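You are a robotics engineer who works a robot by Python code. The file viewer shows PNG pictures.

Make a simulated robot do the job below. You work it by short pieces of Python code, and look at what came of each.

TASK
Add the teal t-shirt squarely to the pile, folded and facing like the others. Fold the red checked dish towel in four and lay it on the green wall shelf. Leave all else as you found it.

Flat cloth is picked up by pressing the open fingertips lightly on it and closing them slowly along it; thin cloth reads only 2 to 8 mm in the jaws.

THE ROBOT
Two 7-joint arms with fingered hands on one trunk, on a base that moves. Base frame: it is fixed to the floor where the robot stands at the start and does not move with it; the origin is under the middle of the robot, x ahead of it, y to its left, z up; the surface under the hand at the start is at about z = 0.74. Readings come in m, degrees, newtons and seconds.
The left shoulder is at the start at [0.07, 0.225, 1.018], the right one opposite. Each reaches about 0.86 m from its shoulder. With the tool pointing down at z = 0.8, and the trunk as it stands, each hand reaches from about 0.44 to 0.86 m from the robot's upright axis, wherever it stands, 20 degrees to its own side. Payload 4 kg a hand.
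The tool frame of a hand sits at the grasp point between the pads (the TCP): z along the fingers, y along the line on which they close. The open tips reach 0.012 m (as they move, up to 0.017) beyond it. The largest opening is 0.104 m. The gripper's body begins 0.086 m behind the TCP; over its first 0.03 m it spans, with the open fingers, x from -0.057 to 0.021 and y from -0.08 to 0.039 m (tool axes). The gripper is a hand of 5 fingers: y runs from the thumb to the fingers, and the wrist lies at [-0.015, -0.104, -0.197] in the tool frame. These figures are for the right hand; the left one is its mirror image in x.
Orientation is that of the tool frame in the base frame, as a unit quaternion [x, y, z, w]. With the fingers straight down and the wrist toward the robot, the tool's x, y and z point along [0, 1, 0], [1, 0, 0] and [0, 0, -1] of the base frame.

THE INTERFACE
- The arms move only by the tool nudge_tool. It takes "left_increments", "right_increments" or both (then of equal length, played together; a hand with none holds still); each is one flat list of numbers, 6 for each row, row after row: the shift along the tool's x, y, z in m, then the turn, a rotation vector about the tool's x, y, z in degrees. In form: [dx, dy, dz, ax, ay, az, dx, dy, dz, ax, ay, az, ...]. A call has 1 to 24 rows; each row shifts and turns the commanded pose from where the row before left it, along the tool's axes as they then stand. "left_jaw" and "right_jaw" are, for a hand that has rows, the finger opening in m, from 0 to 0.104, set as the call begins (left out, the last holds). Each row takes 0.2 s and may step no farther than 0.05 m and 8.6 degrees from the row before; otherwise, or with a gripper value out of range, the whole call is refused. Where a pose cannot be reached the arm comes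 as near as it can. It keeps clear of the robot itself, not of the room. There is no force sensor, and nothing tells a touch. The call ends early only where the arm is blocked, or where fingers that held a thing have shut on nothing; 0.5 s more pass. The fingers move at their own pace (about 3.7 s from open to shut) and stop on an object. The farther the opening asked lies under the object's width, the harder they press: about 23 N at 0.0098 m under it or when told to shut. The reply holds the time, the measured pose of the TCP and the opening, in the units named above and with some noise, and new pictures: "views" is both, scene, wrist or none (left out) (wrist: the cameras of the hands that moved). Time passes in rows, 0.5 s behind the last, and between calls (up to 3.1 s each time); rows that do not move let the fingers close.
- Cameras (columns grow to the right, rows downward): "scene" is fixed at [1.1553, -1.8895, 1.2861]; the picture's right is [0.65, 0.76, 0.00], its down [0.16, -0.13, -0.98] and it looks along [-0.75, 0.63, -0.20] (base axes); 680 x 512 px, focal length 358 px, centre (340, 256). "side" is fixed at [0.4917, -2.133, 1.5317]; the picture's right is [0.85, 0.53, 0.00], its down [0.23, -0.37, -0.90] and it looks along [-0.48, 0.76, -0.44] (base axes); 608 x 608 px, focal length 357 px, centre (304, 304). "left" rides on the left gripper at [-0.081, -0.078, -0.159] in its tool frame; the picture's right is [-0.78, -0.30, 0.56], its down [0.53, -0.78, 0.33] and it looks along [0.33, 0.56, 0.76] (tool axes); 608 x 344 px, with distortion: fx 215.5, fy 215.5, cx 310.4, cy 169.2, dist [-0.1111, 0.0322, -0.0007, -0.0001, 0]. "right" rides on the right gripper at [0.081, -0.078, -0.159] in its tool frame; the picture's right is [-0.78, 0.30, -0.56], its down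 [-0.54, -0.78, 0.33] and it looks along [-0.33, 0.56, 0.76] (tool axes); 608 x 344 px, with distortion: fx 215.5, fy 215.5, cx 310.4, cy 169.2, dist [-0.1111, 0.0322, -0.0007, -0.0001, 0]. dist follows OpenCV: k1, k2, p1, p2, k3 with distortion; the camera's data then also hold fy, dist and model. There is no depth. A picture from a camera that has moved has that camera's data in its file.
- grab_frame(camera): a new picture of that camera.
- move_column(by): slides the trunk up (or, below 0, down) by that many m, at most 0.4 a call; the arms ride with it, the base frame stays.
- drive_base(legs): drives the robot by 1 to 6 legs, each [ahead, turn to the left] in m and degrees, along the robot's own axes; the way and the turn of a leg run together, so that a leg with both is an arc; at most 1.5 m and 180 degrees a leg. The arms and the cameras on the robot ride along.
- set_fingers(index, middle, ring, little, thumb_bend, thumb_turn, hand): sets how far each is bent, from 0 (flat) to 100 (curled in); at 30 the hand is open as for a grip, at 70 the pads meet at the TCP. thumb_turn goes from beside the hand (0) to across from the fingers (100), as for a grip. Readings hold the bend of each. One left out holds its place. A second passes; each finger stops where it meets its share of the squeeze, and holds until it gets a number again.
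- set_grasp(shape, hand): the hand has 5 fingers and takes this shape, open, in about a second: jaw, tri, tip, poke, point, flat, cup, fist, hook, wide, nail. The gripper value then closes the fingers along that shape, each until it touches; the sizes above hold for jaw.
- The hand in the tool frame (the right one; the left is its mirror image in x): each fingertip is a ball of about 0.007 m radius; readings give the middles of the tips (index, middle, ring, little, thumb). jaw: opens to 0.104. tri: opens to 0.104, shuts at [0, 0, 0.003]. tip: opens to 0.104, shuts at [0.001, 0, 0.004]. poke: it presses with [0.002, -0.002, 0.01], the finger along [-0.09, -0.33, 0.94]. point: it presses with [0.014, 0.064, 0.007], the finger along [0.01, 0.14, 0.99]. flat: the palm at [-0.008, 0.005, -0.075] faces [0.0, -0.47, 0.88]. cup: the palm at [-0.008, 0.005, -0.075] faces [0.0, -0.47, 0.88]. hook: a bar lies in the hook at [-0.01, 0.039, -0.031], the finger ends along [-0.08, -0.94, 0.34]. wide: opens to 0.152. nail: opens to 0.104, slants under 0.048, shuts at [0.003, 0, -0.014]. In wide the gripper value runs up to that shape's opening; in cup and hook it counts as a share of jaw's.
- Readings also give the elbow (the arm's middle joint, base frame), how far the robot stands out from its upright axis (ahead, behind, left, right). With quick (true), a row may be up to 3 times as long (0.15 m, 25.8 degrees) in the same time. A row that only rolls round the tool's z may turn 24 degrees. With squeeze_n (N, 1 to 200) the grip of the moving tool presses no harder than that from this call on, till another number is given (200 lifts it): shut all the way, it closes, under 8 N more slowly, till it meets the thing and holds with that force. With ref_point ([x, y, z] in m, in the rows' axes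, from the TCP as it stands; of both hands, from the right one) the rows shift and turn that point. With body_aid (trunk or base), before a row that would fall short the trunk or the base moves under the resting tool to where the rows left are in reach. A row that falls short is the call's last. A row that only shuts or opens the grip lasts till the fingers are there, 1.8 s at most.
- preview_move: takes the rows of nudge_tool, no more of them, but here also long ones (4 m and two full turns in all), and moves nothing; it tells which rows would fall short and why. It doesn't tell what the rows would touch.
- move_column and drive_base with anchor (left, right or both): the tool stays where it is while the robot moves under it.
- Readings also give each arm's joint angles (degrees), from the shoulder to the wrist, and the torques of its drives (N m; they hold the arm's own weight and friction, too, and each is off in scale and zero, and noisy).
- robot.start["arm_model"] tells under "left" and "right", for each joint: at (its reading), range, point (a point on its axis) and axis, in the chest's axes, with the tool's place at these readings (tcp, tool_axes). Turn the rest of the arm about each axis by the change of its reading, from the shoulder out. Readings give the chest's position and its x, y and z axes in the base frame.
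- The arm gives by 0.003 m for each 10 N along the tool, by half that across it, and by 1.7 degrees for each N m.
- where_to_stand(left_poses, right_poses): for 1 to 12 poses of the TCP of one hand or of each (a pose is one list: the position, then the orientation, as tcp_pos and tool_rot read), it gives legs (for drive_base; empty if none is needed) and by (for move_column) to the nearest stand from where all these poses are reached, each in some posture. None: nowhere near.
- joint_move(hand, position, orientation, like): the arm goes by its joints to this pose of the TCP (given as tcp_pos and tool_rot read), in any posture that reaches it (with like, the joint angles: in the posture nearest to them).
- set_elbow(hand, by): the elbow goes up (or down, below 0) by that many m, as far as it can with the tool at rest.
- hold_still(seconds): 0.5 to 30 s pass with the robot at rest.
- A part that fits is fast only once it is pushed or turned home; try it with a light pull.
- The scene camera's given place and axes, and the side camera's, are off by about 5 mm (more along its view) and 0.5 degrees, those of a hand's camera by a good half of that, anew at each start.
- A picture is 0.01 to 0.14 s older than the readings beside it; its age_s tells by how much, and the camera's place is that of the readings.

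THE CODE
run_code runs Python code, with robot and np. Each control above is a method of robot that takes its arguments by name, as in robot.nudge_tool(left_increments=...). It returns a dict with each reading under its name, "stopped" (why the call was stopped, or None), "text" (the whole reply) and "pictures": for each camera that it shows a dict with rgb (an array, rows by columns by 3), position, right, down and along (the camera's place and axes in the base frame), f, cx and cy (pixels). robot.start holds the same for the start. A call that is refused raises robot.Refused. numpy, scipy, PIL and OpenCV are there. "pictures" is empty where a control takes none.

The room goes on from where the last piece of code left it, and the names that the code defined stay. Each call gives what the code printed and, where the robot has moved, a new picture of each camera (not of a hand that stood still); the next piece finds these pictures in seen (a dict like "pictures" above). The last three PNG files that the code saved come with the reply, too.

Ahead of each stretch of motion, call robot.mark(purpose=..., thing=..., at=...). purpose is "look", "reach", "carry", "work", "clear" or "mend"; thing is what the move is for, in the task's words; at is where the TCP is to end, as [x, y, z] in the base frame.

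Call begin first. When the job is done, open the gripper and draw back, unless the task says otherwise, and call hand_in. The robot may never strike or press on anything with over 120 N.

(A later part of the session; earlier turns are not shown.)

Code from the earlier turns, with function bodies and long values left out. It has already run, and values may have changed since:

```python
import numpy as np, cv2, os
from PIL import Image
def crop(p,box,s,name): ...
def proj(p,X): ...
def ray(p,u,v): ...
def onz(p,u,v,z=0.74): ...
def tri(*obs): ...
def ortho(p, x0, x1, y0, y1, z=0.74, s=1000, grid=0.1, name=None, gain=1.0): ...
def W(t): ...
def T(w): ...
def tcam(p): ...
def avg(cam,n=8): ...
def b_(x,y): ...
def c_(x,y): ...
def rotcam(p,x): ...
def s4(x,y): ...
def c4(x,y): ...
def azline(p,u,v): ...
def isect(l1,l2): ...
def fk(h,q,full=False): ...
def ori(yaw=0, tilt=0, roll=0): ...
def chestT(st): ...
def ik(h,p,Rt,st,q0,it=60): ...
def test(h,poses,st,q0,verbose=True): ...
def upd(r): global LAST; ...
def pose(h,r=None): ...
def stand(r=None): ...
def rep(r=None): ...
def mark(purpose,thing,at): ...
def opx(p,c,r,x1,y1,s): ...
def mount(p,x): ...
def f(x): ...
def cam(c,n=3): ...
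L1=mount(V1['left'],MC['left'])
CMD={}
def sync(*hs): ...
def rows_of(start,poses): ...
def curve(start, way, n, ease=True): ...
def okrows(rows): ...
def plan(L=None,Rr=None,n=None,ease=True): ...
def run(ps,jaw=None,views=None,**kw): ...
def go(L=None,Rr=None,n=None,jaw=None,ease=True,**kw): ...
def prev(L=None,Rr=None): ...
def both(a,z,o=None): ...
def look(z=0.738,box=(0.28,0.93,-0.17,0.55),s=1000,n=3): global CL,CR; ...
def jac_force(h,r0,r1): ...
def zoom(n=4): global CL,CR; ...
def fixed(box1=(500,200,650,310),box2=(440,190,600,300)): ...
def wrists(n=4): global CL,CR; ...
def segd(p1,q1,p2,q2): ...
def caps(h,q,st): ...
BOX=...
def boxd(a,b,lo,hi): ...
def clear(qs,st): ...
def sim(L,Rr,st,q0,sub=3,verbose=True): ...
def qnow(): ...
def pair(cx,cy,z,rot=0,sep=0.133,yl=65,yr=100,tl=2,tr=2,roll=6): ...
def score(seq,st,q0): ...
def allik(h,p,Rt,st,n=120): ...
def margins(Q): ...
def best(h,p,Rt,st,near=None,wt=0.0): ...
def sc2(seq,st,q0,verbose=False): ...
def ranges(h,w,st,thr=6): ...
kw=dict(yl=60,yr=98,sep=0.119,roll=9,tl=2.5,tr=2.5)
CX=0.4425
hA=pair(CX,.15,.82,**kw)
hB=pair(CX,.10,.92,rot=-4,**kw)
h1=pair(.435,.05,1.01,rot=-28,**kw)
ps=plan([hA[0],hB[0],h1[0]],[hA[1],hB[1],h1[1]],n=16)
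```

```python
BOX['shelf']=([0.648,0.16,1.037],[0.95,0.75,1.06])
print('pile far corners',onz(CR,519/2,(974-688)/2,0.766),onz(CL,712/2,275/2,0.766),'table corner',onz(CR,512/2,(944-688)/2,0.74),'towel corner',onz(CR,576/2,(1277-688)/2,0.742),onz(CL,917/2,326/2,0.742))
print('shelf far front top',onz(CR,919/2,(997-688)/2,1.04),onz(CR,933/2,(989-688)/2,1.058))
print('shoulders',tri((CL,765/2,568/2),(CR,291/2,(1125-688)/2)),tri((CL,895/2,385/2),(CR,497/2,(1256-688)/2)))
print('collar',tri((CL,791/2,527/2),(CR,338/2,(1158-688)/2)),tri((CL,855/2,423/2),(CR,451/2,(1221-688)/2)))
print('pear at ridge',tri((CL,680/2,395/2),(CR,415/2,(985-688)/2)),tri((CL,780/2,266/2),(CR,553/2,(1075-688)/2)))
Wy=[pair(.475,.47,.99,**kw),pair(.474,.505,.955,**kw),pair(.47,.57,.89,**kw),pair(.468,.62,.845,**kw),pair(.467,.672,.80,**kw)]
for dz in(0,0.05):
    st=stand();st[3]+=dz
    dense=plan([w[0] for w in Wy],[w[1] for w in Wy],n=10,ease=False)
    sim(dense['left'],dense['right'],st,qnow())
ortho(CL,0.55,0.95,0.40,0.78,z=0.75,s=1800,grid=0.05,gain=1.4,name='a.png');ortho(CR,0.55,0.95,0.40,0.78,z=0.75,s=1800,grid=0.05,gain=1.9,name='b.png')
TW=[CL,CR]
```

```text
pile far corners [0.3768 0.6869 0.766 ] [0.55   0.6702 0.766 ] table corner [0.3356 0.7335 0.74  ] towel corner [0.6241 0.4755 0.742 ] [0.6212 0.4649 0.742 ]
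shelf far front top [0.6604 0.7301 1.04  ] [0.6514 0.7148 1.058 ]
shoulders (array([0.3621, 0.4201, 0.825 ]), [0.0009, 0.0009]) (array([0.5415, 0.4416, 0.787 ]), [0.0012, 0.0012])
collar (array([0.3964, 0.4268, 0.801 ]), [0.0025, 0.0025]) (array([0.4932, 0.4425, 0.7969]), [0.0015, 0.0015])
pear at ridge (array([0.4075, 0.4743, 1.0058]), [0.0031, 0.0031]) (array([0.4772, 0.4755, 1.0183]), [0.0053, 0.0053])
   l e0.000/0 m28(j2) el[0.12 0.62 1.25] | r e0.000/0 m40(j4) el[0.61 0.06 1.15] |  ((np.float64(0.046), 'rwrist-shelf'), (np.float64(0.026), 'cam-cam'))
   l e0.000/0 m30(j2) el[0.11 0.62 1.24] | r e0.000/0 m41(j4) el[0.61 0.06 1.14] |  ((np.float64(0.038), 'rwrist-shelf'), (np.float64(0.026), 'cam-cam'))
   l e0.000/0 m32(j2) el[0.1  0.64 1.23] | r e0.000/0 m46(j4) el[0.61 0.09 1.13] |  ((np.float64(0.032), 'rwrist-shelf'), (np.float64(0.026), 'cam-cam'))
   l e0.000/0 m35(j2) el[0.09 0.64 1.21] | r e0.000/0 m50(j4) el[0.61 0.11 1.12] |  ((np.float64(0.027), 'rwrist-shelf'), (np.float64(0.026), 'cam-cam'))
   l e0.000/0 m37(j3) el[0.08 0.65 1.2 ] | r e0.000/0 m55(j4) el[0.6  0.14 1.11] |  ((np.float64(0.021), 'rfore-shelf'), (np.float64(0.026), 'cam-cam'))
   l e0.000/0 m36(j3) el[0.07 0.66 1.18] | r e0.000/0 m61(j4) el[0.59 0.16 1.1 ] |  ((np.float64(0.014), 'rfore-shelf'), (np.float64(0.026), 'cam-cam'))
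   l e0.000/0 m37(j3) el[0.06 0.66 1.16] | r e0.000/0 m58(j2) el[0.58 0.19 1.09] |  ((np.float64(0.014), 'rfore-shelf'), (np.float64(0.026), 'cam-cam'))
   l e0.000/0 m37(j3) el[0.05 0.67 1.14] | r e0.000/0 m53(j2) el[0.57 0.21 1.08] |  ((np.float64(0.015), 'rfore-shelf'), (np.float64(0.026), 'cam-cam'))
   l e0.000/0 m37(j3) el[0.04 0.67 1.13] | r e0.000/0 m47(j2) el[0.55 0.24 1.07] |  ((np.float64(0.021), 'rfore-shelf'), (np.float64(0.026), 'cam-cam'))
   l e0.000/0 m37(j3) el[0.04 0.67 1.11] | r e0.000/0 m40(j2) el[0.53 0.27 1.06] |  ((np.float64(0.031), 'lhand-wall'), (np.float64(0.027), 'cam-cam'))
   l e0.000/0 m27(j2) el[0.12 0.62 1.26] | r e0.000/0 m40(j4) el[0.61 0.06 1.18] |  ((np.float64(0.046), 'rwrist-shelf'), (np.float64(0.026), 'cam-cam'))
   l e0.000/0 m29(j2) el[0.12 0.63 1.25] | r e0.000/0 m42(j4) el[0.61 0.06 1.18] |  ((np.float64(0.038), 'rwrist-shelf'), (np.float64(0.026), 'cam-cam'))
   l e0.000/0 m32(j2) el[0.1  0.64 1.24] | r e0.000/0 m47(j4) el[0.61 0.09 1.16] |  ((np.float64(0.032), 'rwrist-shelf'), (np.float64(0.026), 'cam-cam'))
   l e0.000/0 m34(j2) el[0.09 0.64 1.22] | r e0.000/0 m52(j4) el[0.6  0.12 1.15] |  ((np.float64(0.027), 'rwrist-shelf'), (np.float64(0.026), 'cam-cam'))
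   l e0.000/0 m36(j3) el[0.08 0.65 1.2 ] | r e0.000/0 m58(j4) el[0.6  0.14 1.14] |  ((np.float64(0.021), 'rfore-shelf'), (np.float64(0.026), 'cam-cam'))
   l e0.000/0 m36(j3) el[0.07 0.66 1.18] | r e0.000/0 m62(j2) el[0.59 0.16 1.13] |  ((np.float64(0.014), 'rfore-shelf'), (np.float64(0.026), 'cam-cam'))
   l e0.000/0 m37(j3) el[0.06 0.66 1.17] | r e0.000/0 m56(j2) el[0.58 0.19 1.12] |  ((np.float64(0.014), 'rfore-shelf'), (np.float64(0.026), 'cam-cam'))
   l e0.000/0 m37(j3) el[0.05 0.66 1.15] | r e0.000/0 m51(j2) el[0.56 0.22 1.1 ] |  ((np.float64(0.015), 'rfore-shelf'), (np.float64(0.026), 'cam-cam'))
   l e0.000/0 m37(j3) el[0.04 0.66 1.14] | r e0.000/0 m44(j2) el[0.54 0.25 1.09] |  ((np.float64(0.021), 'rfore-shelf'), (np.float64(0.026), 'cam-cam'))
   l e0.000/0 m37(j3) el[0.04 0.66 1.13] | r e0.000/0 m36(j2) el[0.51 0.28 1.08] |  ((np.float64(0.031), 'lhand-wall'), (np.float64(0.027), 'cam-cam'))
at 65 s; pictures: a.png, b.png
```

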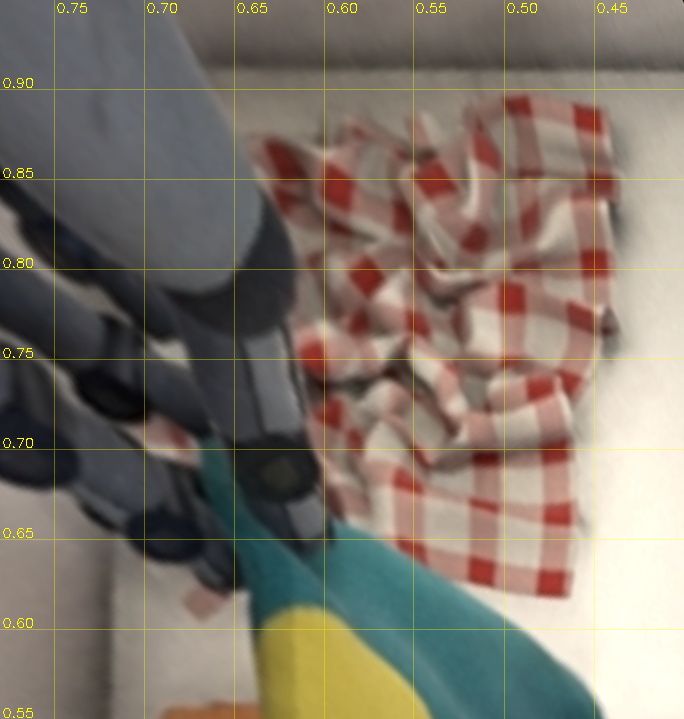

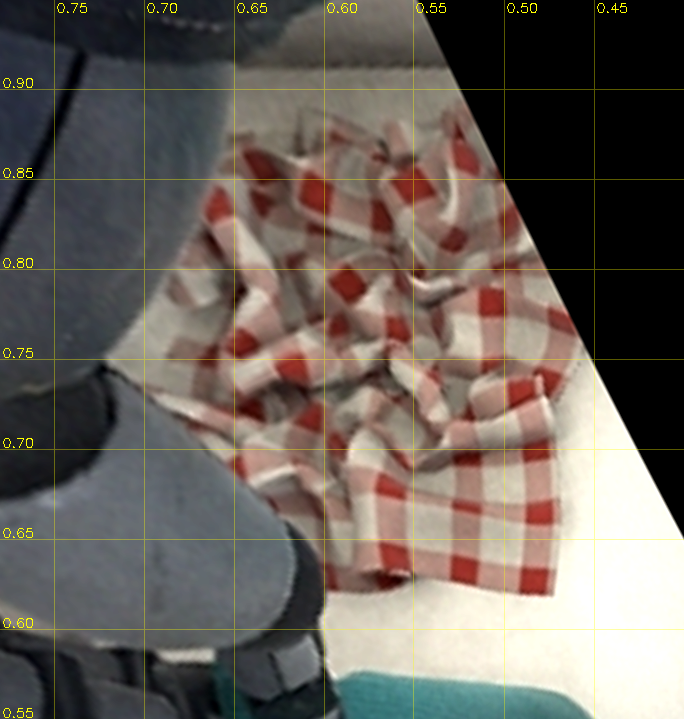

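```python
# baseboard lines (along a): intersect in (b,z) from the low hand-camera views
def bz(p,u,v):
    o,d=ray(p,u,v);return o[[1,2]],d[[1,2]]
print('baseboard foot',onz(CL,530/2,688/2,0),onz(CR,300/2,(995-688)/2,0),onz(L1,775/2,600/2,0))
def ab(p,u,v):
    o,d=ray(p,u,v);return o[[0,1]],d[[0,1]]
print('corner',isect(ab(L1,560/2,25/2),ab(*c4(1012,150))),isect(ab(L1,560/2,25/2),ab(*s4(915,130))))
crop(L1,(250,0,400,120),6,'a.png')
def hands(cx,cy,z,rot=0,sep=0.119,yl=60,yr=98,rl=9,rr=9,tl=2.5,tr=2.5):
    d=np.array([np.cos(np.radians(rot)),np.sin(np.radians(rot)),0])*sep/2;c=np.array([cx,cy,z])
    return (c-d,ori(yl+rot,tl,-rl)),(c+d,ori(yr+rot,tr,rr))
k2=dict(yl=60,yr=93,rl=11,rr=5)
Wy=[hands(.470,.478,.992,**k2),hands(.471,.505,.958,**k2),hands(.469,.565,.897,**k2),hands(.467,.615,.848,**k2),hands(.465,.667,.802,yl=66,yr=96,rl=9,rr=7,tl=0,tr=0)]
dense=plan([w[0] for w in Wy],[w[1] for w in Wy],n=16,ease=False)
sim(dense['left'][1::2],dense['right'][1::2],stand(),qnow())
prev(dense['left'],dense['right'])
```

```text
baseboard foot [-0.4228  0.7237  0.    ] [-0.1514  0.7116  0.    ] [-0.1349  0.7817  0.    ]
corner [0.9345 0.741 ] [0.9432 0.744 ]
   l e0.000/0 m28(j6) el[0.1  0.63 1.23] | r e0.000/0 m37(j4) el[0.61 0.07 1.16] |  ((np.float64(0.058), 'rhand-shelf'), (np.float64(0.019), 'cam-cam'))
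   l e0.000/0 m32(j4) el[0.09 0.64 1.22] | r e0.000/0 m36(j4) el[0.61 0.07 1.15] |  ((np.float64(0.053), 'rhand-shelf'), (np.float64(0.013), 'cam-cam'))
   l e0.000/0 m34(j4) el[0.08 0.65 1.2 ] | r e0.000/0 m42(j4) el[0.61 0.1  1.14] |  ((np.float64(0.044), 'rfore-shelf'), (np.float64(0.013), 'cam-cam'))
   l e0.000/0 m36(j4) el[0.07 0.66 1.19] | r e0.000/0 m48(j4) el[0.6  0.13 1.12] |  ((np.float64(0.031), 'rfore-shelf'), (np.float64(0.012), 'cam-cam'))
   l e0.000/0 m37(j3) el[0.06 0.66 1.17] | r e0.000/0 m55(j4) el[0.6  0.16 1.11] |  ((np.float64(0.018), 'rupper-shelf'), (np.float64(0.012), 'cam-cam'))
   l e0.000/0 m37(j3) el[0.05 0.67 1.15] | r e0.000/0 m58(j2) el[0.58 0.19 1.09] |  ((np.float64(0.02), 'rupper-shelf'), (np.float64(0.012), 'cam-cam'))
   l e0.000/0 m37(j3) el[0.04 0.67 1.13] | r e0.000/0 m51(j2) el[0.57 0.22 1.08] |  ((np.float64(0.033), 'rupper-shelf'), (np.float64(0.008), 'cam-cam'))
   l e0.000/0 m37(j3) el[0.05 0.66 1.12] | r e0.000/0 m41(j2) el[0.53 0.27 1.06] |  ((np.float64(0.035), 'lhand-wall'), (np.float64(0.005), 'cam-cam'))
every row is in reach
at 66 s; pictures: scene, side, a.png
```

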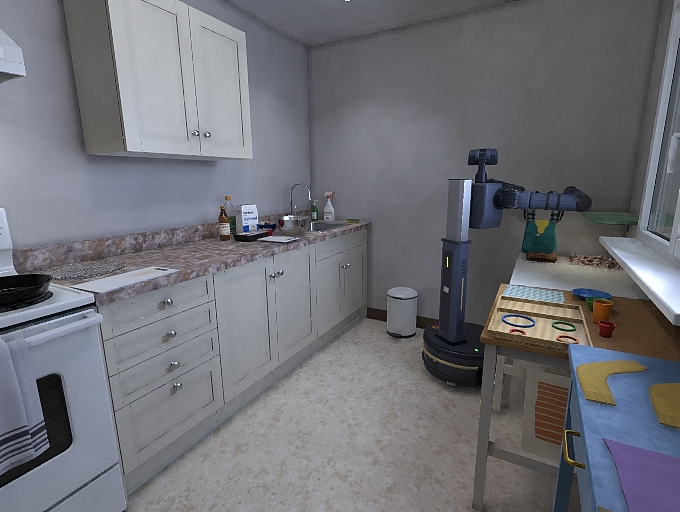

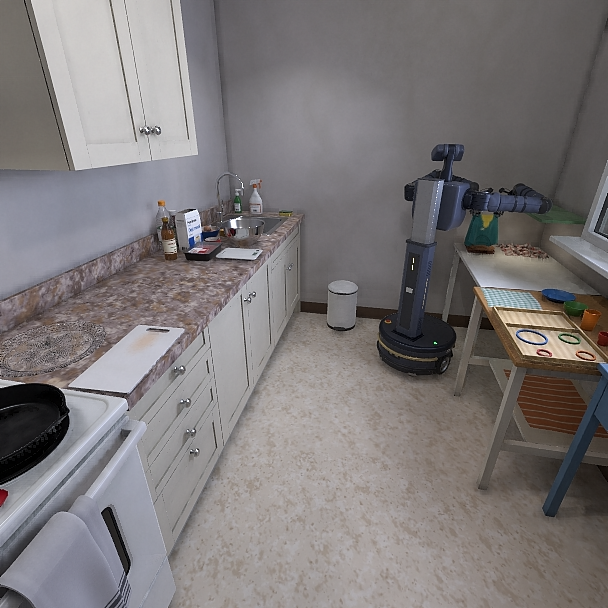

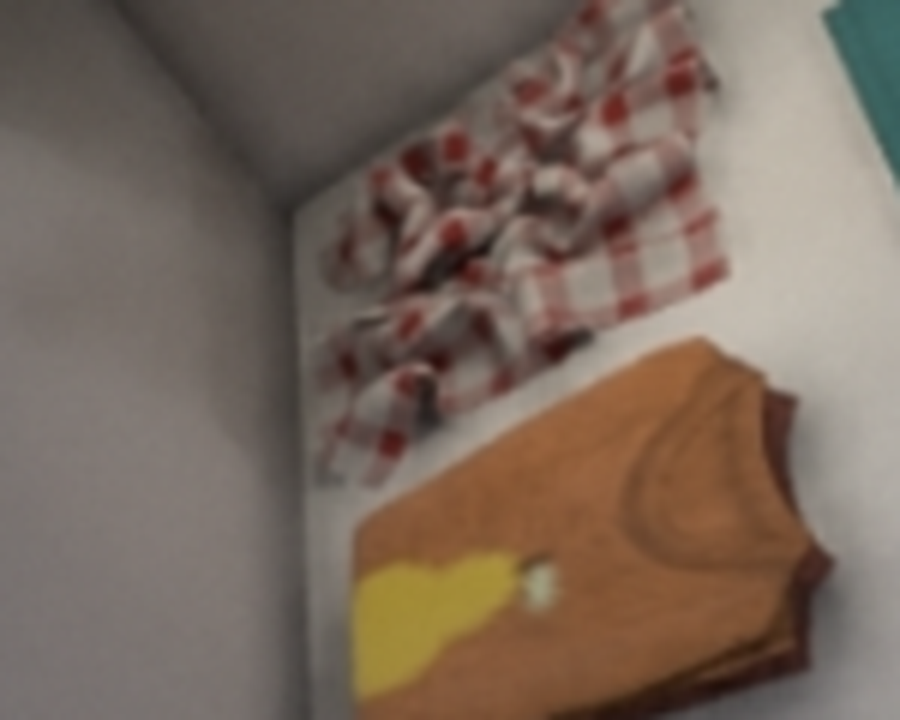

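```python
BOX['wall']=([-3,0.741,0],[2,2,3])
CL=cam('left',6);CR=cam('right',6)
for z in(0.80,0.82,0.85,0.9):print(z,onz(CL,309,239,z),onz(CL,332,251,z))
def enh(p,box,s,name,g=0.6):
    im=np.clip(255*(p['rgb']/255.)**g,0,255).astype(np.uint8);im=Image.fromarray(im).crop(box);im.resize((im.width*s,im.height*s),Image.LANCZOS).save(name)
enh(CL,(280,180,420,300),7,'a.png')
SD=cam('side',10);enh(SD,(455,205,510,260),16,'b.png')
SC=cam('scene',10);enh(SC,(512,212,567,267),16,'c.png')
```

```text
0.8 [0.3184 0.5679 0.8   ] [0.3358 0.5189 0.8   ]
0.82 [0.3228 0.558  0.82  ] [0.3392 0.5116 0.82  ]
0.85 [0.3294 0.5431 0.85  ] [0.3444 0.5007 0.85  ]
0.9 [0.3403 0.5183 0.9   ] [0.353  0.4824 0.9   ]
at 66 s; pictures: a.png, b.png, c.png
```

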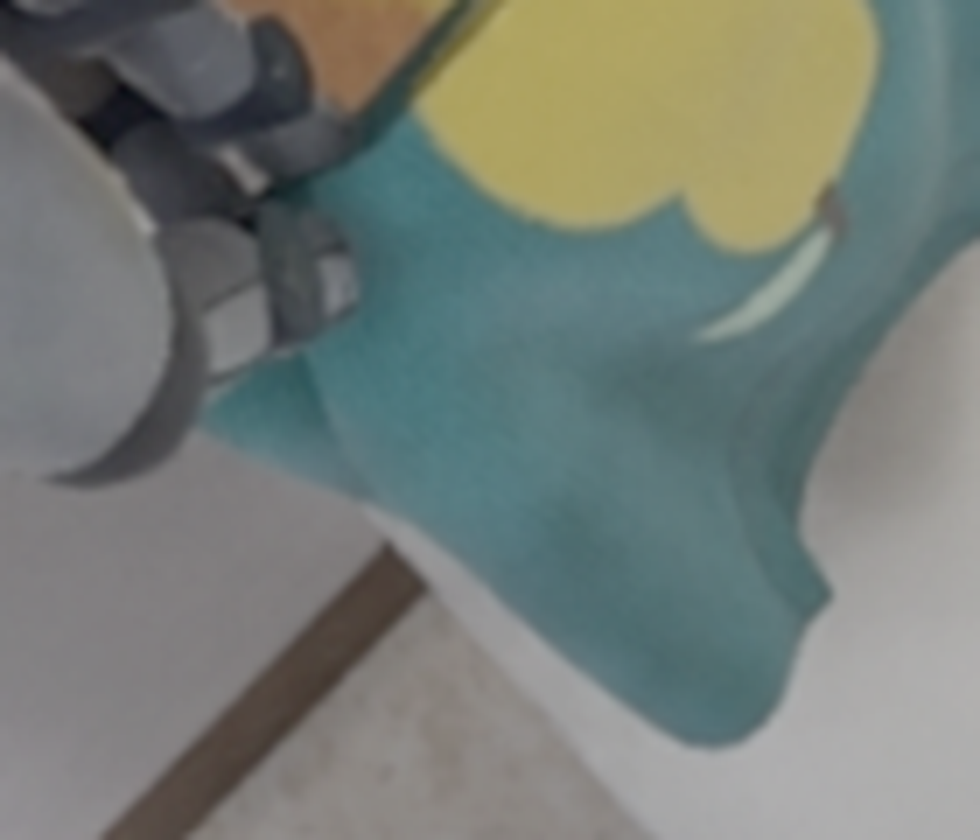

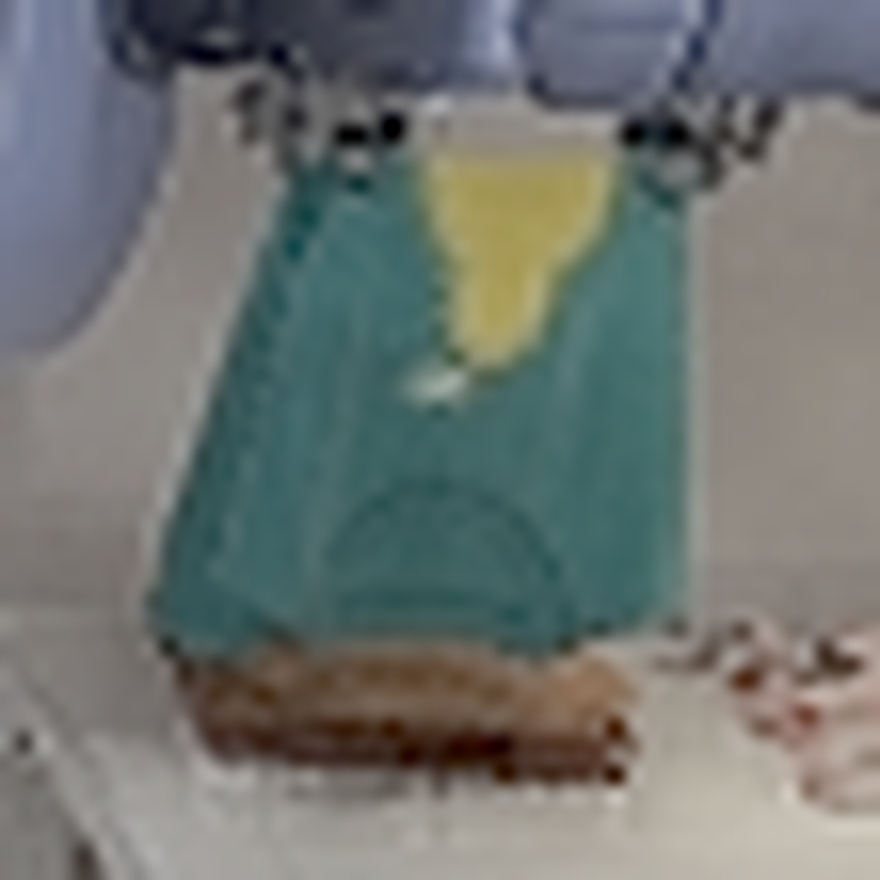

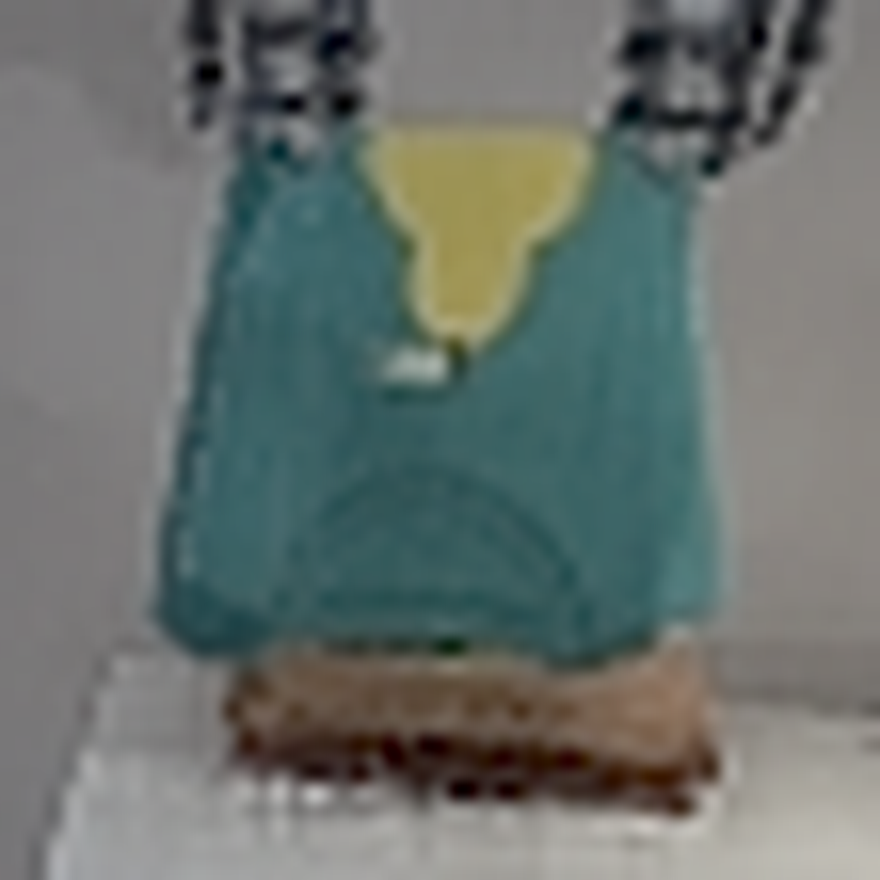

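```python
k2=dict(yl=58,yr=93,rl=11,rr=6)
back=[hands(.462,.42,1.0,rot=2,**k2),hands(.468,.375,.975,**k2),hands(.469,.372,.957,**k2)]
lay=[hands(.47,.43,.952,**k2),hands(.47,.49,.938,**k2),hands(.469,.55,.895,**k2),hands(.467,.61,.845,**k2),hands(.465,.664,.802,yl=64,yr=96,rl=9,rr=8,tl=4,tr=2)]
d1=plan([w[0] for w in back],[w[1] for w in back],n=7)
keep=dict(CMD);CMD.update({h:d1[h][-1] for h in d1});d2=plan([w[0] for w in lay],[w[1] for w in lay],n=17,ease=False);CMD.update(keep)
al={h:d1[h]+d2[h] for h in d1}
sim(al['left'][::2],al['right'][::2],stand(),qnow())
prev(al['left'],al['right'])
```

```text
l e0.000/0 m28(j6) el[0.11 0.61 1.28] | r e0.000/0 m39(j4) el[0.61 0.07 1.15] |  ((np.float64(0.069), 'rfore-shelf'), (np.float64(0.025), 'cam-cam'))
   l e0.000/0 m24(j2) el[0.13 0.6  1.28] | r e0.000/0 m30(j4) el[0.61 0.02 1.16] |  ((np.float64(0.064), 'rhand-shelf'), (np.float64(0.021), 'cam-cam'))
   l e0.000/0 m17(j2) el[0.16 0.57 1.26] | r e0.000/0 m22(j4) el[ 0.59 -0.03  1.16] |  ((np.float64(0.057), 'rhand-shelf'), (np.float64(0.019), 'cam-cam'))
   l e0.000/0 m15(j2) el[0.17 0.57 1.23] | r e0.000/0 m21(j4) el[ 0.58 -0.05  1.15] |  ((np.float64(0.049), 'rwrist-shelf'), (np.float64(0.019), 'cam-cam'))
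   l e0.000/0 m21(j2) el[0.15 0.59 1.23] | r e0.000/0 m26(j4) el[ 0.6  -0.01  1.15] |  ((np.float64(0.047), 'rwrist-shelf'), (np.float64(0.019), 'cam-cam'))
   l e0.000/0 m27(j2) el[0.12 0.62 1.23] | r e0.000/0 m32(j4) el[0.61 0.03 1.14] |  ((np.float64(0.046), 'rwrist-shelf'), (np.float64(0.019), 'cam-cam'))
   l e0.000/0 m31(j4) el[0.1  0.63 1.23] | r e0.000/0 m38(j4) el[0.61 0.07 1.13] |  ((np.float64(0.041), 'rfore-shelf'), (np.float64(0.019), 'cam-cam'))
   l e0.000/0 m33(j4) el[0.09 0.65 1.21] | r e0.000/0 m45(j4) el[0.61 0.1  1.12] |  ((np.float64(0.03), 'rfore-shelf'), (np.float64(0.019), 'cam-cam'))
   l e0.000/0 m36(j3) el[0.07 0.66 1.18] | r e0.000/0 m52(j4) el[0.6  0.14 1.11] |  ((np.float64(0.02), 'rupper-shelf'), (np.float64(0.019), 'cam-cam'))
   l e0.000/0 m36(j3) el[0.05 0.66 1.16] | r e0.000/0 m59(j4) el[0.59 0.17 1.1 ] |  ((np.float64(0.015), 'rupper-shelf'), (np.float64(0.019), 'cam-cam'))
   l e0.000/0 m37(j3) el[0.04 0.67 1.14] | r e0.000/0 m55(j2) el[0.58 0.2  1.08] |  ((np.float64(0.022), 'lupper-wall'), (np.float64(0.019), 'cam-cam'))
   l e0.000/0 m37(j3) el[0.04 0.66 1.12] | r e0.000/0 m48(j2) el[0.55 0.24 1.07] |  ((np.float64(0.024), 'lupper-wall'), (np.float64(0.017), 'cam-cam'))
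every row is in reach
at 66 s; pictures: scene, side
```

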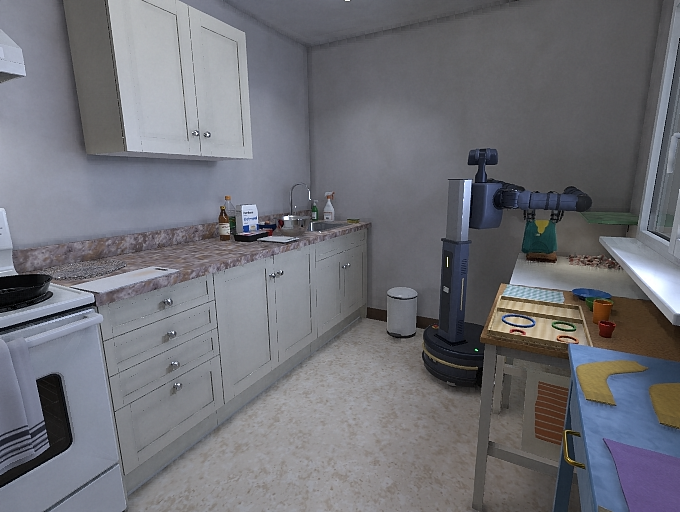

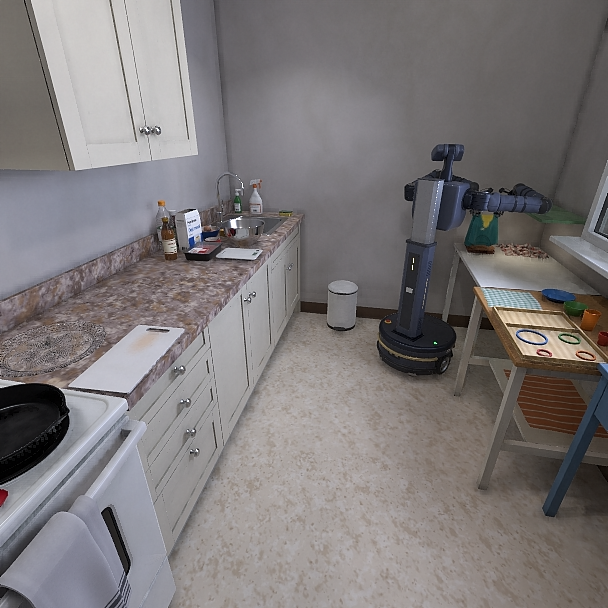

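```python
mark('carry','teal t-shirt',lay[-1][0][0])
run(d1);rep();print(clear(qnow(),stand()))
def fx2(b1=(505,215,575,280),b2=(455,205,525,270),s=10):
    global SC,SD
    SC=cam('scene',8);SD=cam('side',8);o=[]
    for p,b in((SC,b1),(SD,b2)):
        im=np.clip(255*(p['rgb']/255.)**0.7,0,255).astype(np.uint8);im=Image.fromarray(im).crop(b);o.append(np.array(im.resize((im.width*s,im.height*s),Image.LANCZOS)))
    Image.fromarray(np.hstack(o)).save('c.png')
fx2();wrists()
```

```text
t 68.3 stopped None stand [ 0.06   0.165 51.9    1.167]
left [0.4081 0.3708 0.9579] yaw,roll,tilt [ 58.  -10.9   2.6] w 0.0 elb [0.17 0.58 1.18] q [93.0, -6.2, -96.1, 113.8, 52.6, -99.2, 129.2] tq [12.21, 0.6, 9.85, -0.34, -1.2, -0.16, 0.16]
right [0.5276 0.3707 0.9575] yaw,roll,tilt [92.9  5.8  2.3] w 0.0 elb [ 0.58 -0.05  1.15] q [78.1, 78.2, -80.7, 123.1, 89.5, -49.7, 4.7] tq [8.86, 2.07, 6.7, -1.49, -0.04, 0.86, 0.05]
((np.float64(0.05), 'rwrist-shelf'), (np.float64(0.019), 'cam-cam'))
at 70 s; pictures: scene, right, left, side, c.png, b.png
```

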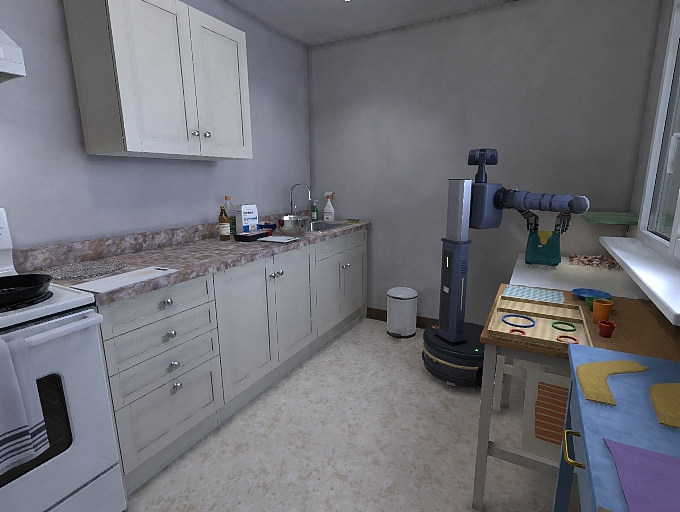

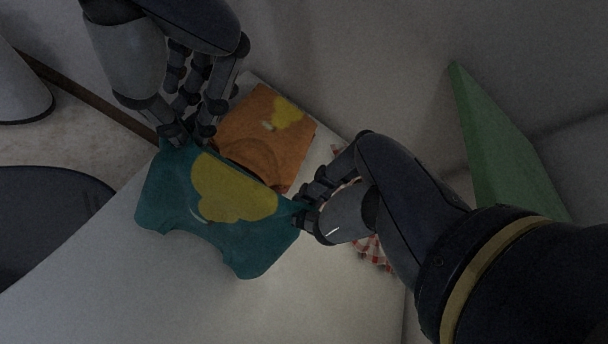

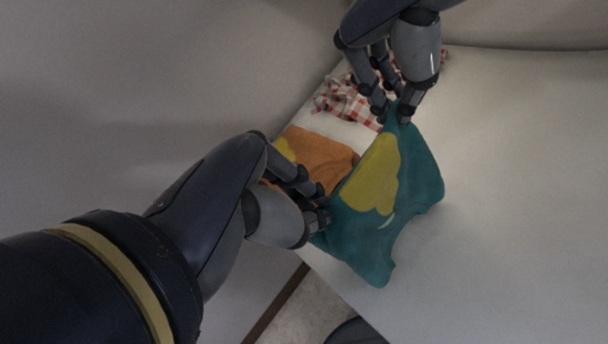

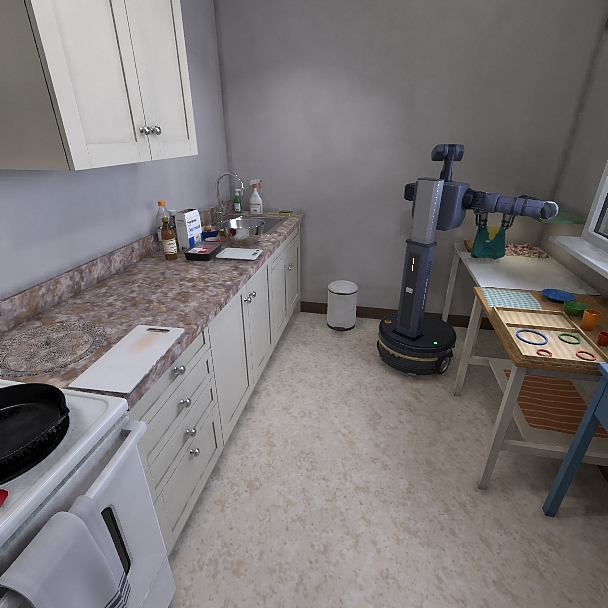

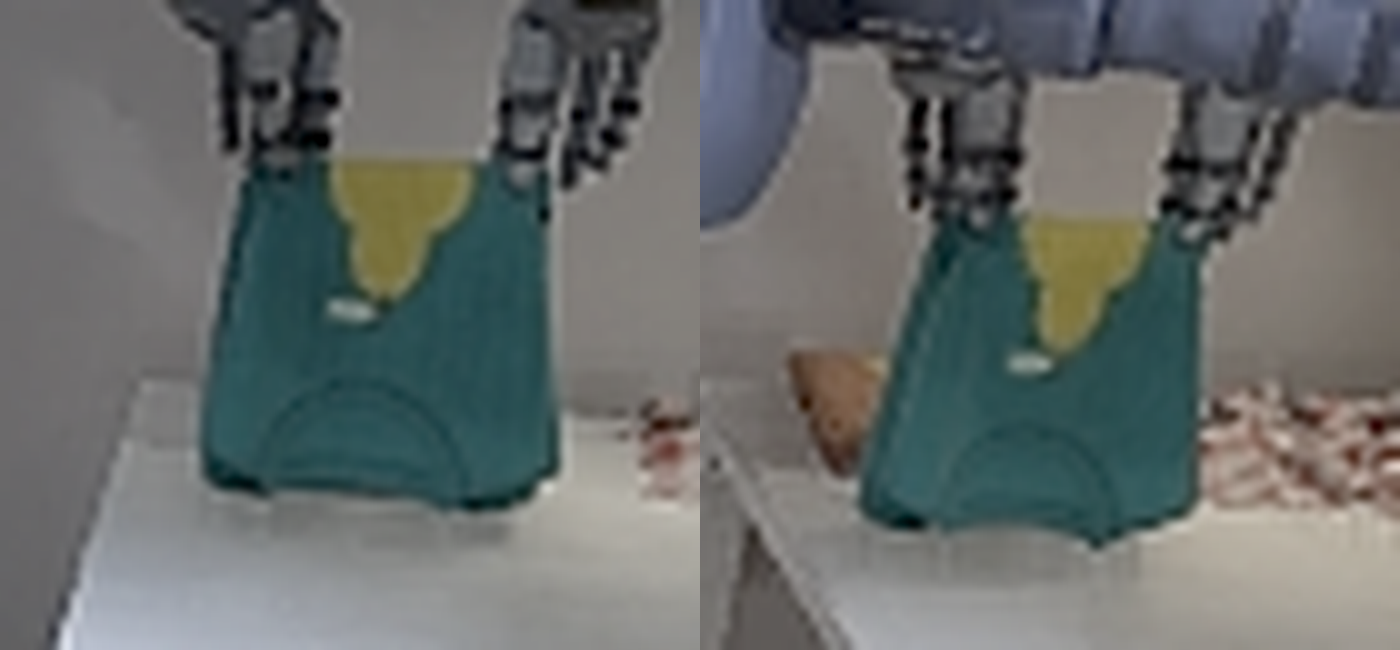

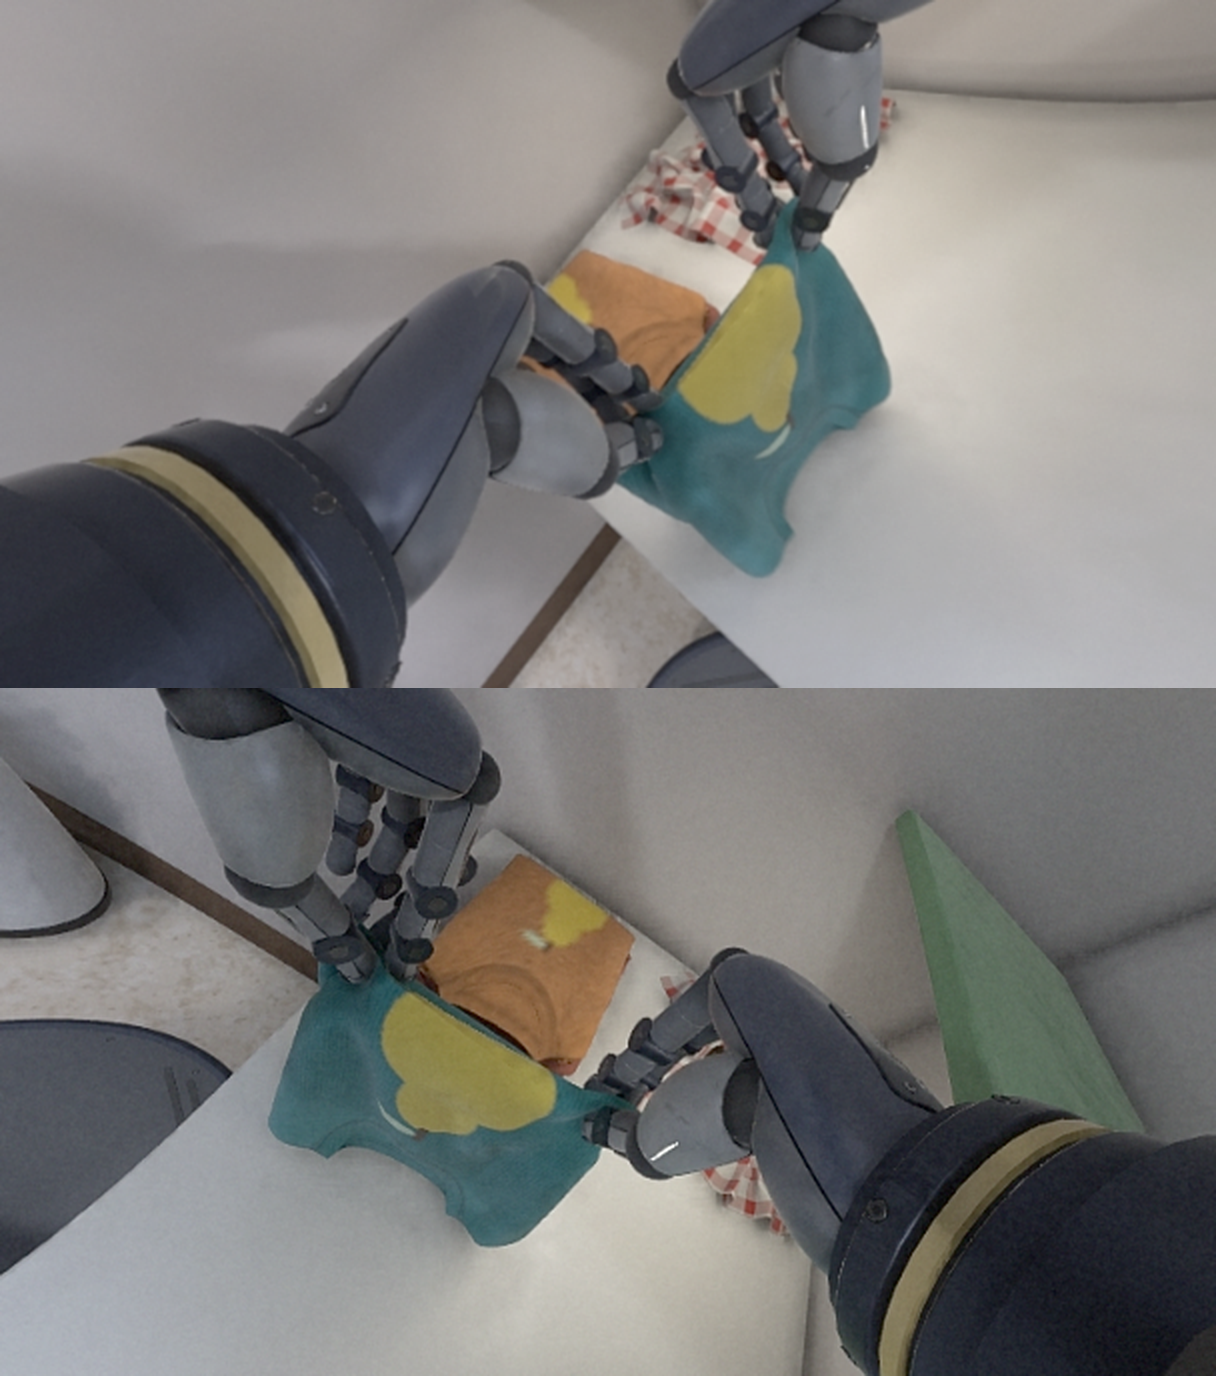

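```python
run({h:d2[h][:9] for h in d2});rep();print(clear(qnow(),stand()))
fx2();wrists()
```

```text
t 72.7 stopped None stand [ 0.06   0.165 51.9    1.168]
left [0.4085 0.5388 0.9046] yaw,roll,tilt [ 58.  -10.9   2.7] w 0.0 elb [0.06 0.66 1.14] q [86.2, 17.0, -100.0, 109.5, 41.2, -80.8, 110.5] tq [14.98, -0.37, 10.37, 0.13, -1.2, -0.05, 0.11]
right [0.5278 0.539  0.9047] yaw,roll,tilt [92.9  5.9  2.7] w 0.0 elb [0.6  0.12 1.12] q [76.8, 47.5, -84.4, 96.1, 80.5, -46.8, 9.5] tq [16.9, 1.65, 7.64, -0.95, 0.01, 0.76, 0.03]
((np.float64(0.026), 'rfore-shelf'), (np.float64(0.019), 'cam-cam'))
at 73 s; pictures: scene, right, left, side, c.png, b.png
```

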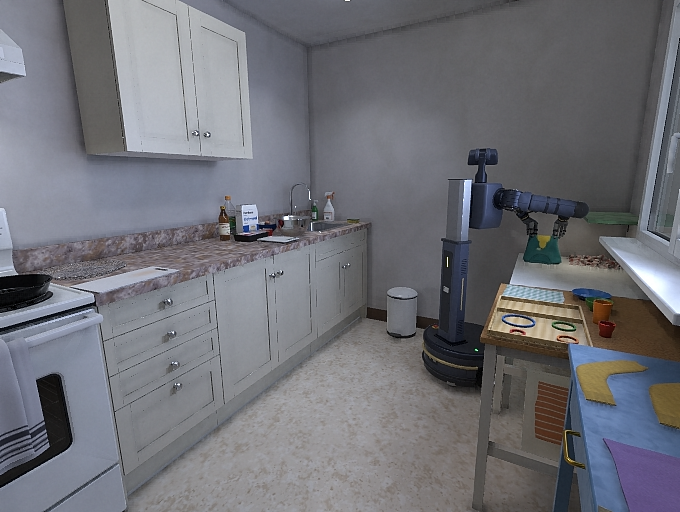

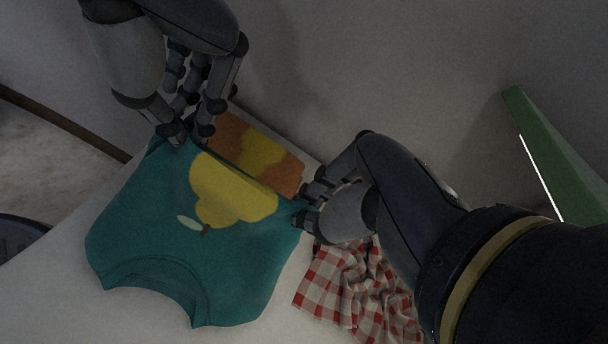

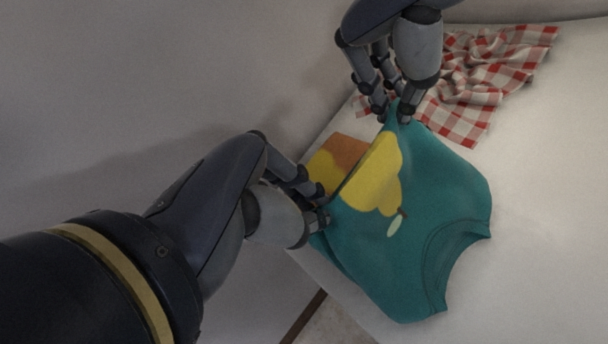

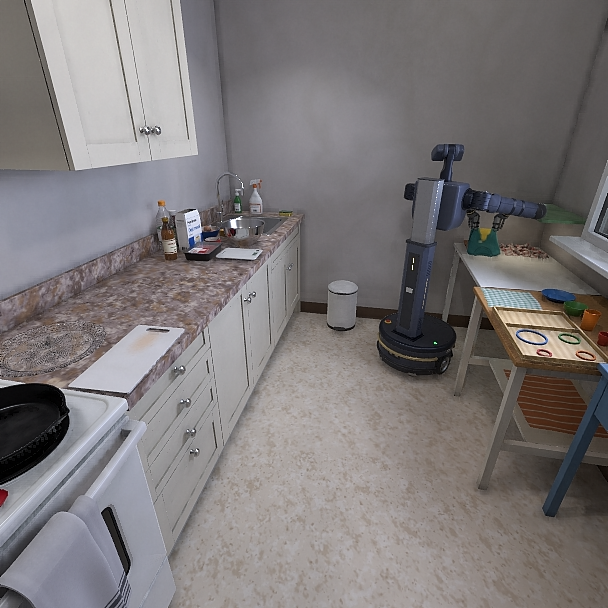

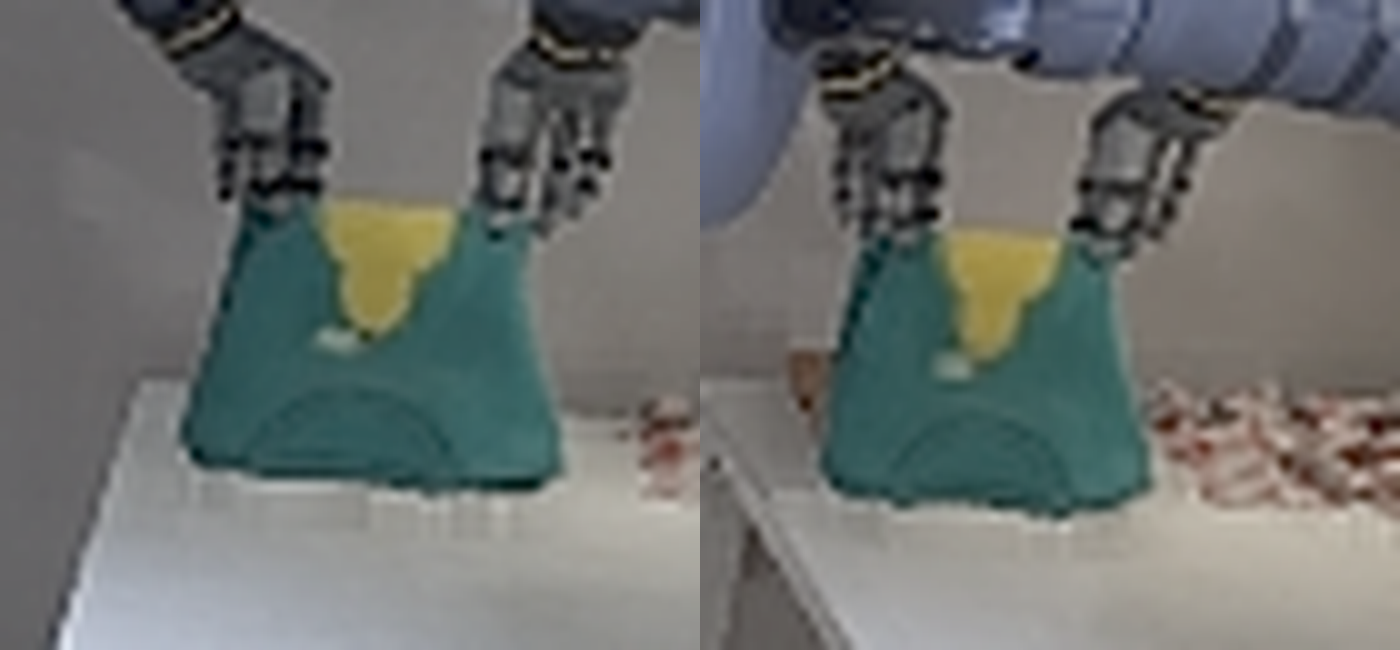

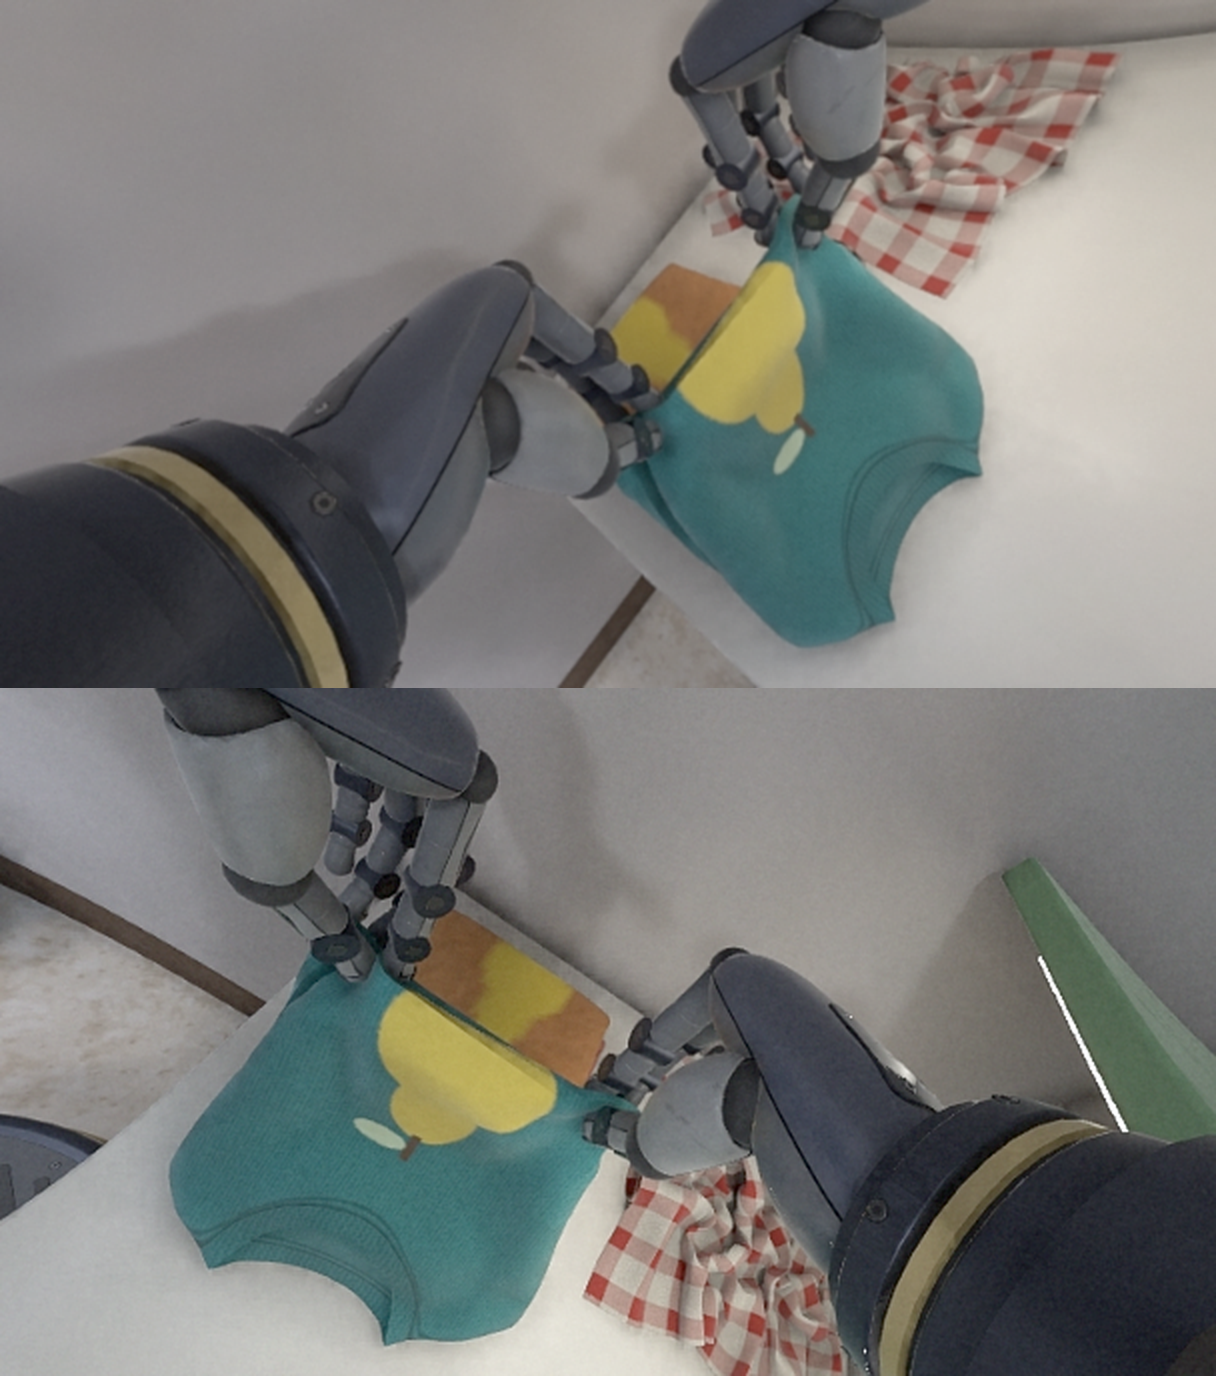

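```python
run({h:d2[h][9:] for h in d2});rep();print(clear(qnow(),stand()))
fx2();wrists()
look(z=0.785,box=(0.30,0.65,0.38,0.76),s=1800)
```

```text
t 74.8 stopped None stand [ 0.06   0.165 51.9    1.168]
left [0.4042 0.6629 0.8043] yaw,roll,tilt [64.  -9.1  4.1] w 0.0 elb [0.03 0.66 1.1 ] q [78.3, 21.4, -106.3, 90.5, 33.0, -65.1, 106.5] tq [14.54, 0.55, 8.26, 0.24, -1.18, -0.36, 0.07]
right [0.524  0.6632 0.8054] yaw,roll,tilt [95.9  8.1  2. ] w 0.0 elb [0.54 0.26 1.06] q [68.8, 19.6, -80.9, 53.5, 91.5, -43.4, -16.8] tq [18.92, 1.33, 4.74, 0.02, 0.06, 0.91, 0.05]
((np.float64(0.026), 'lupper-wall'), (np.float64(0.018), 'cam-cam'))
at 75 s; pictures: scene, right, left, side, c.png, b.png, a.png
```

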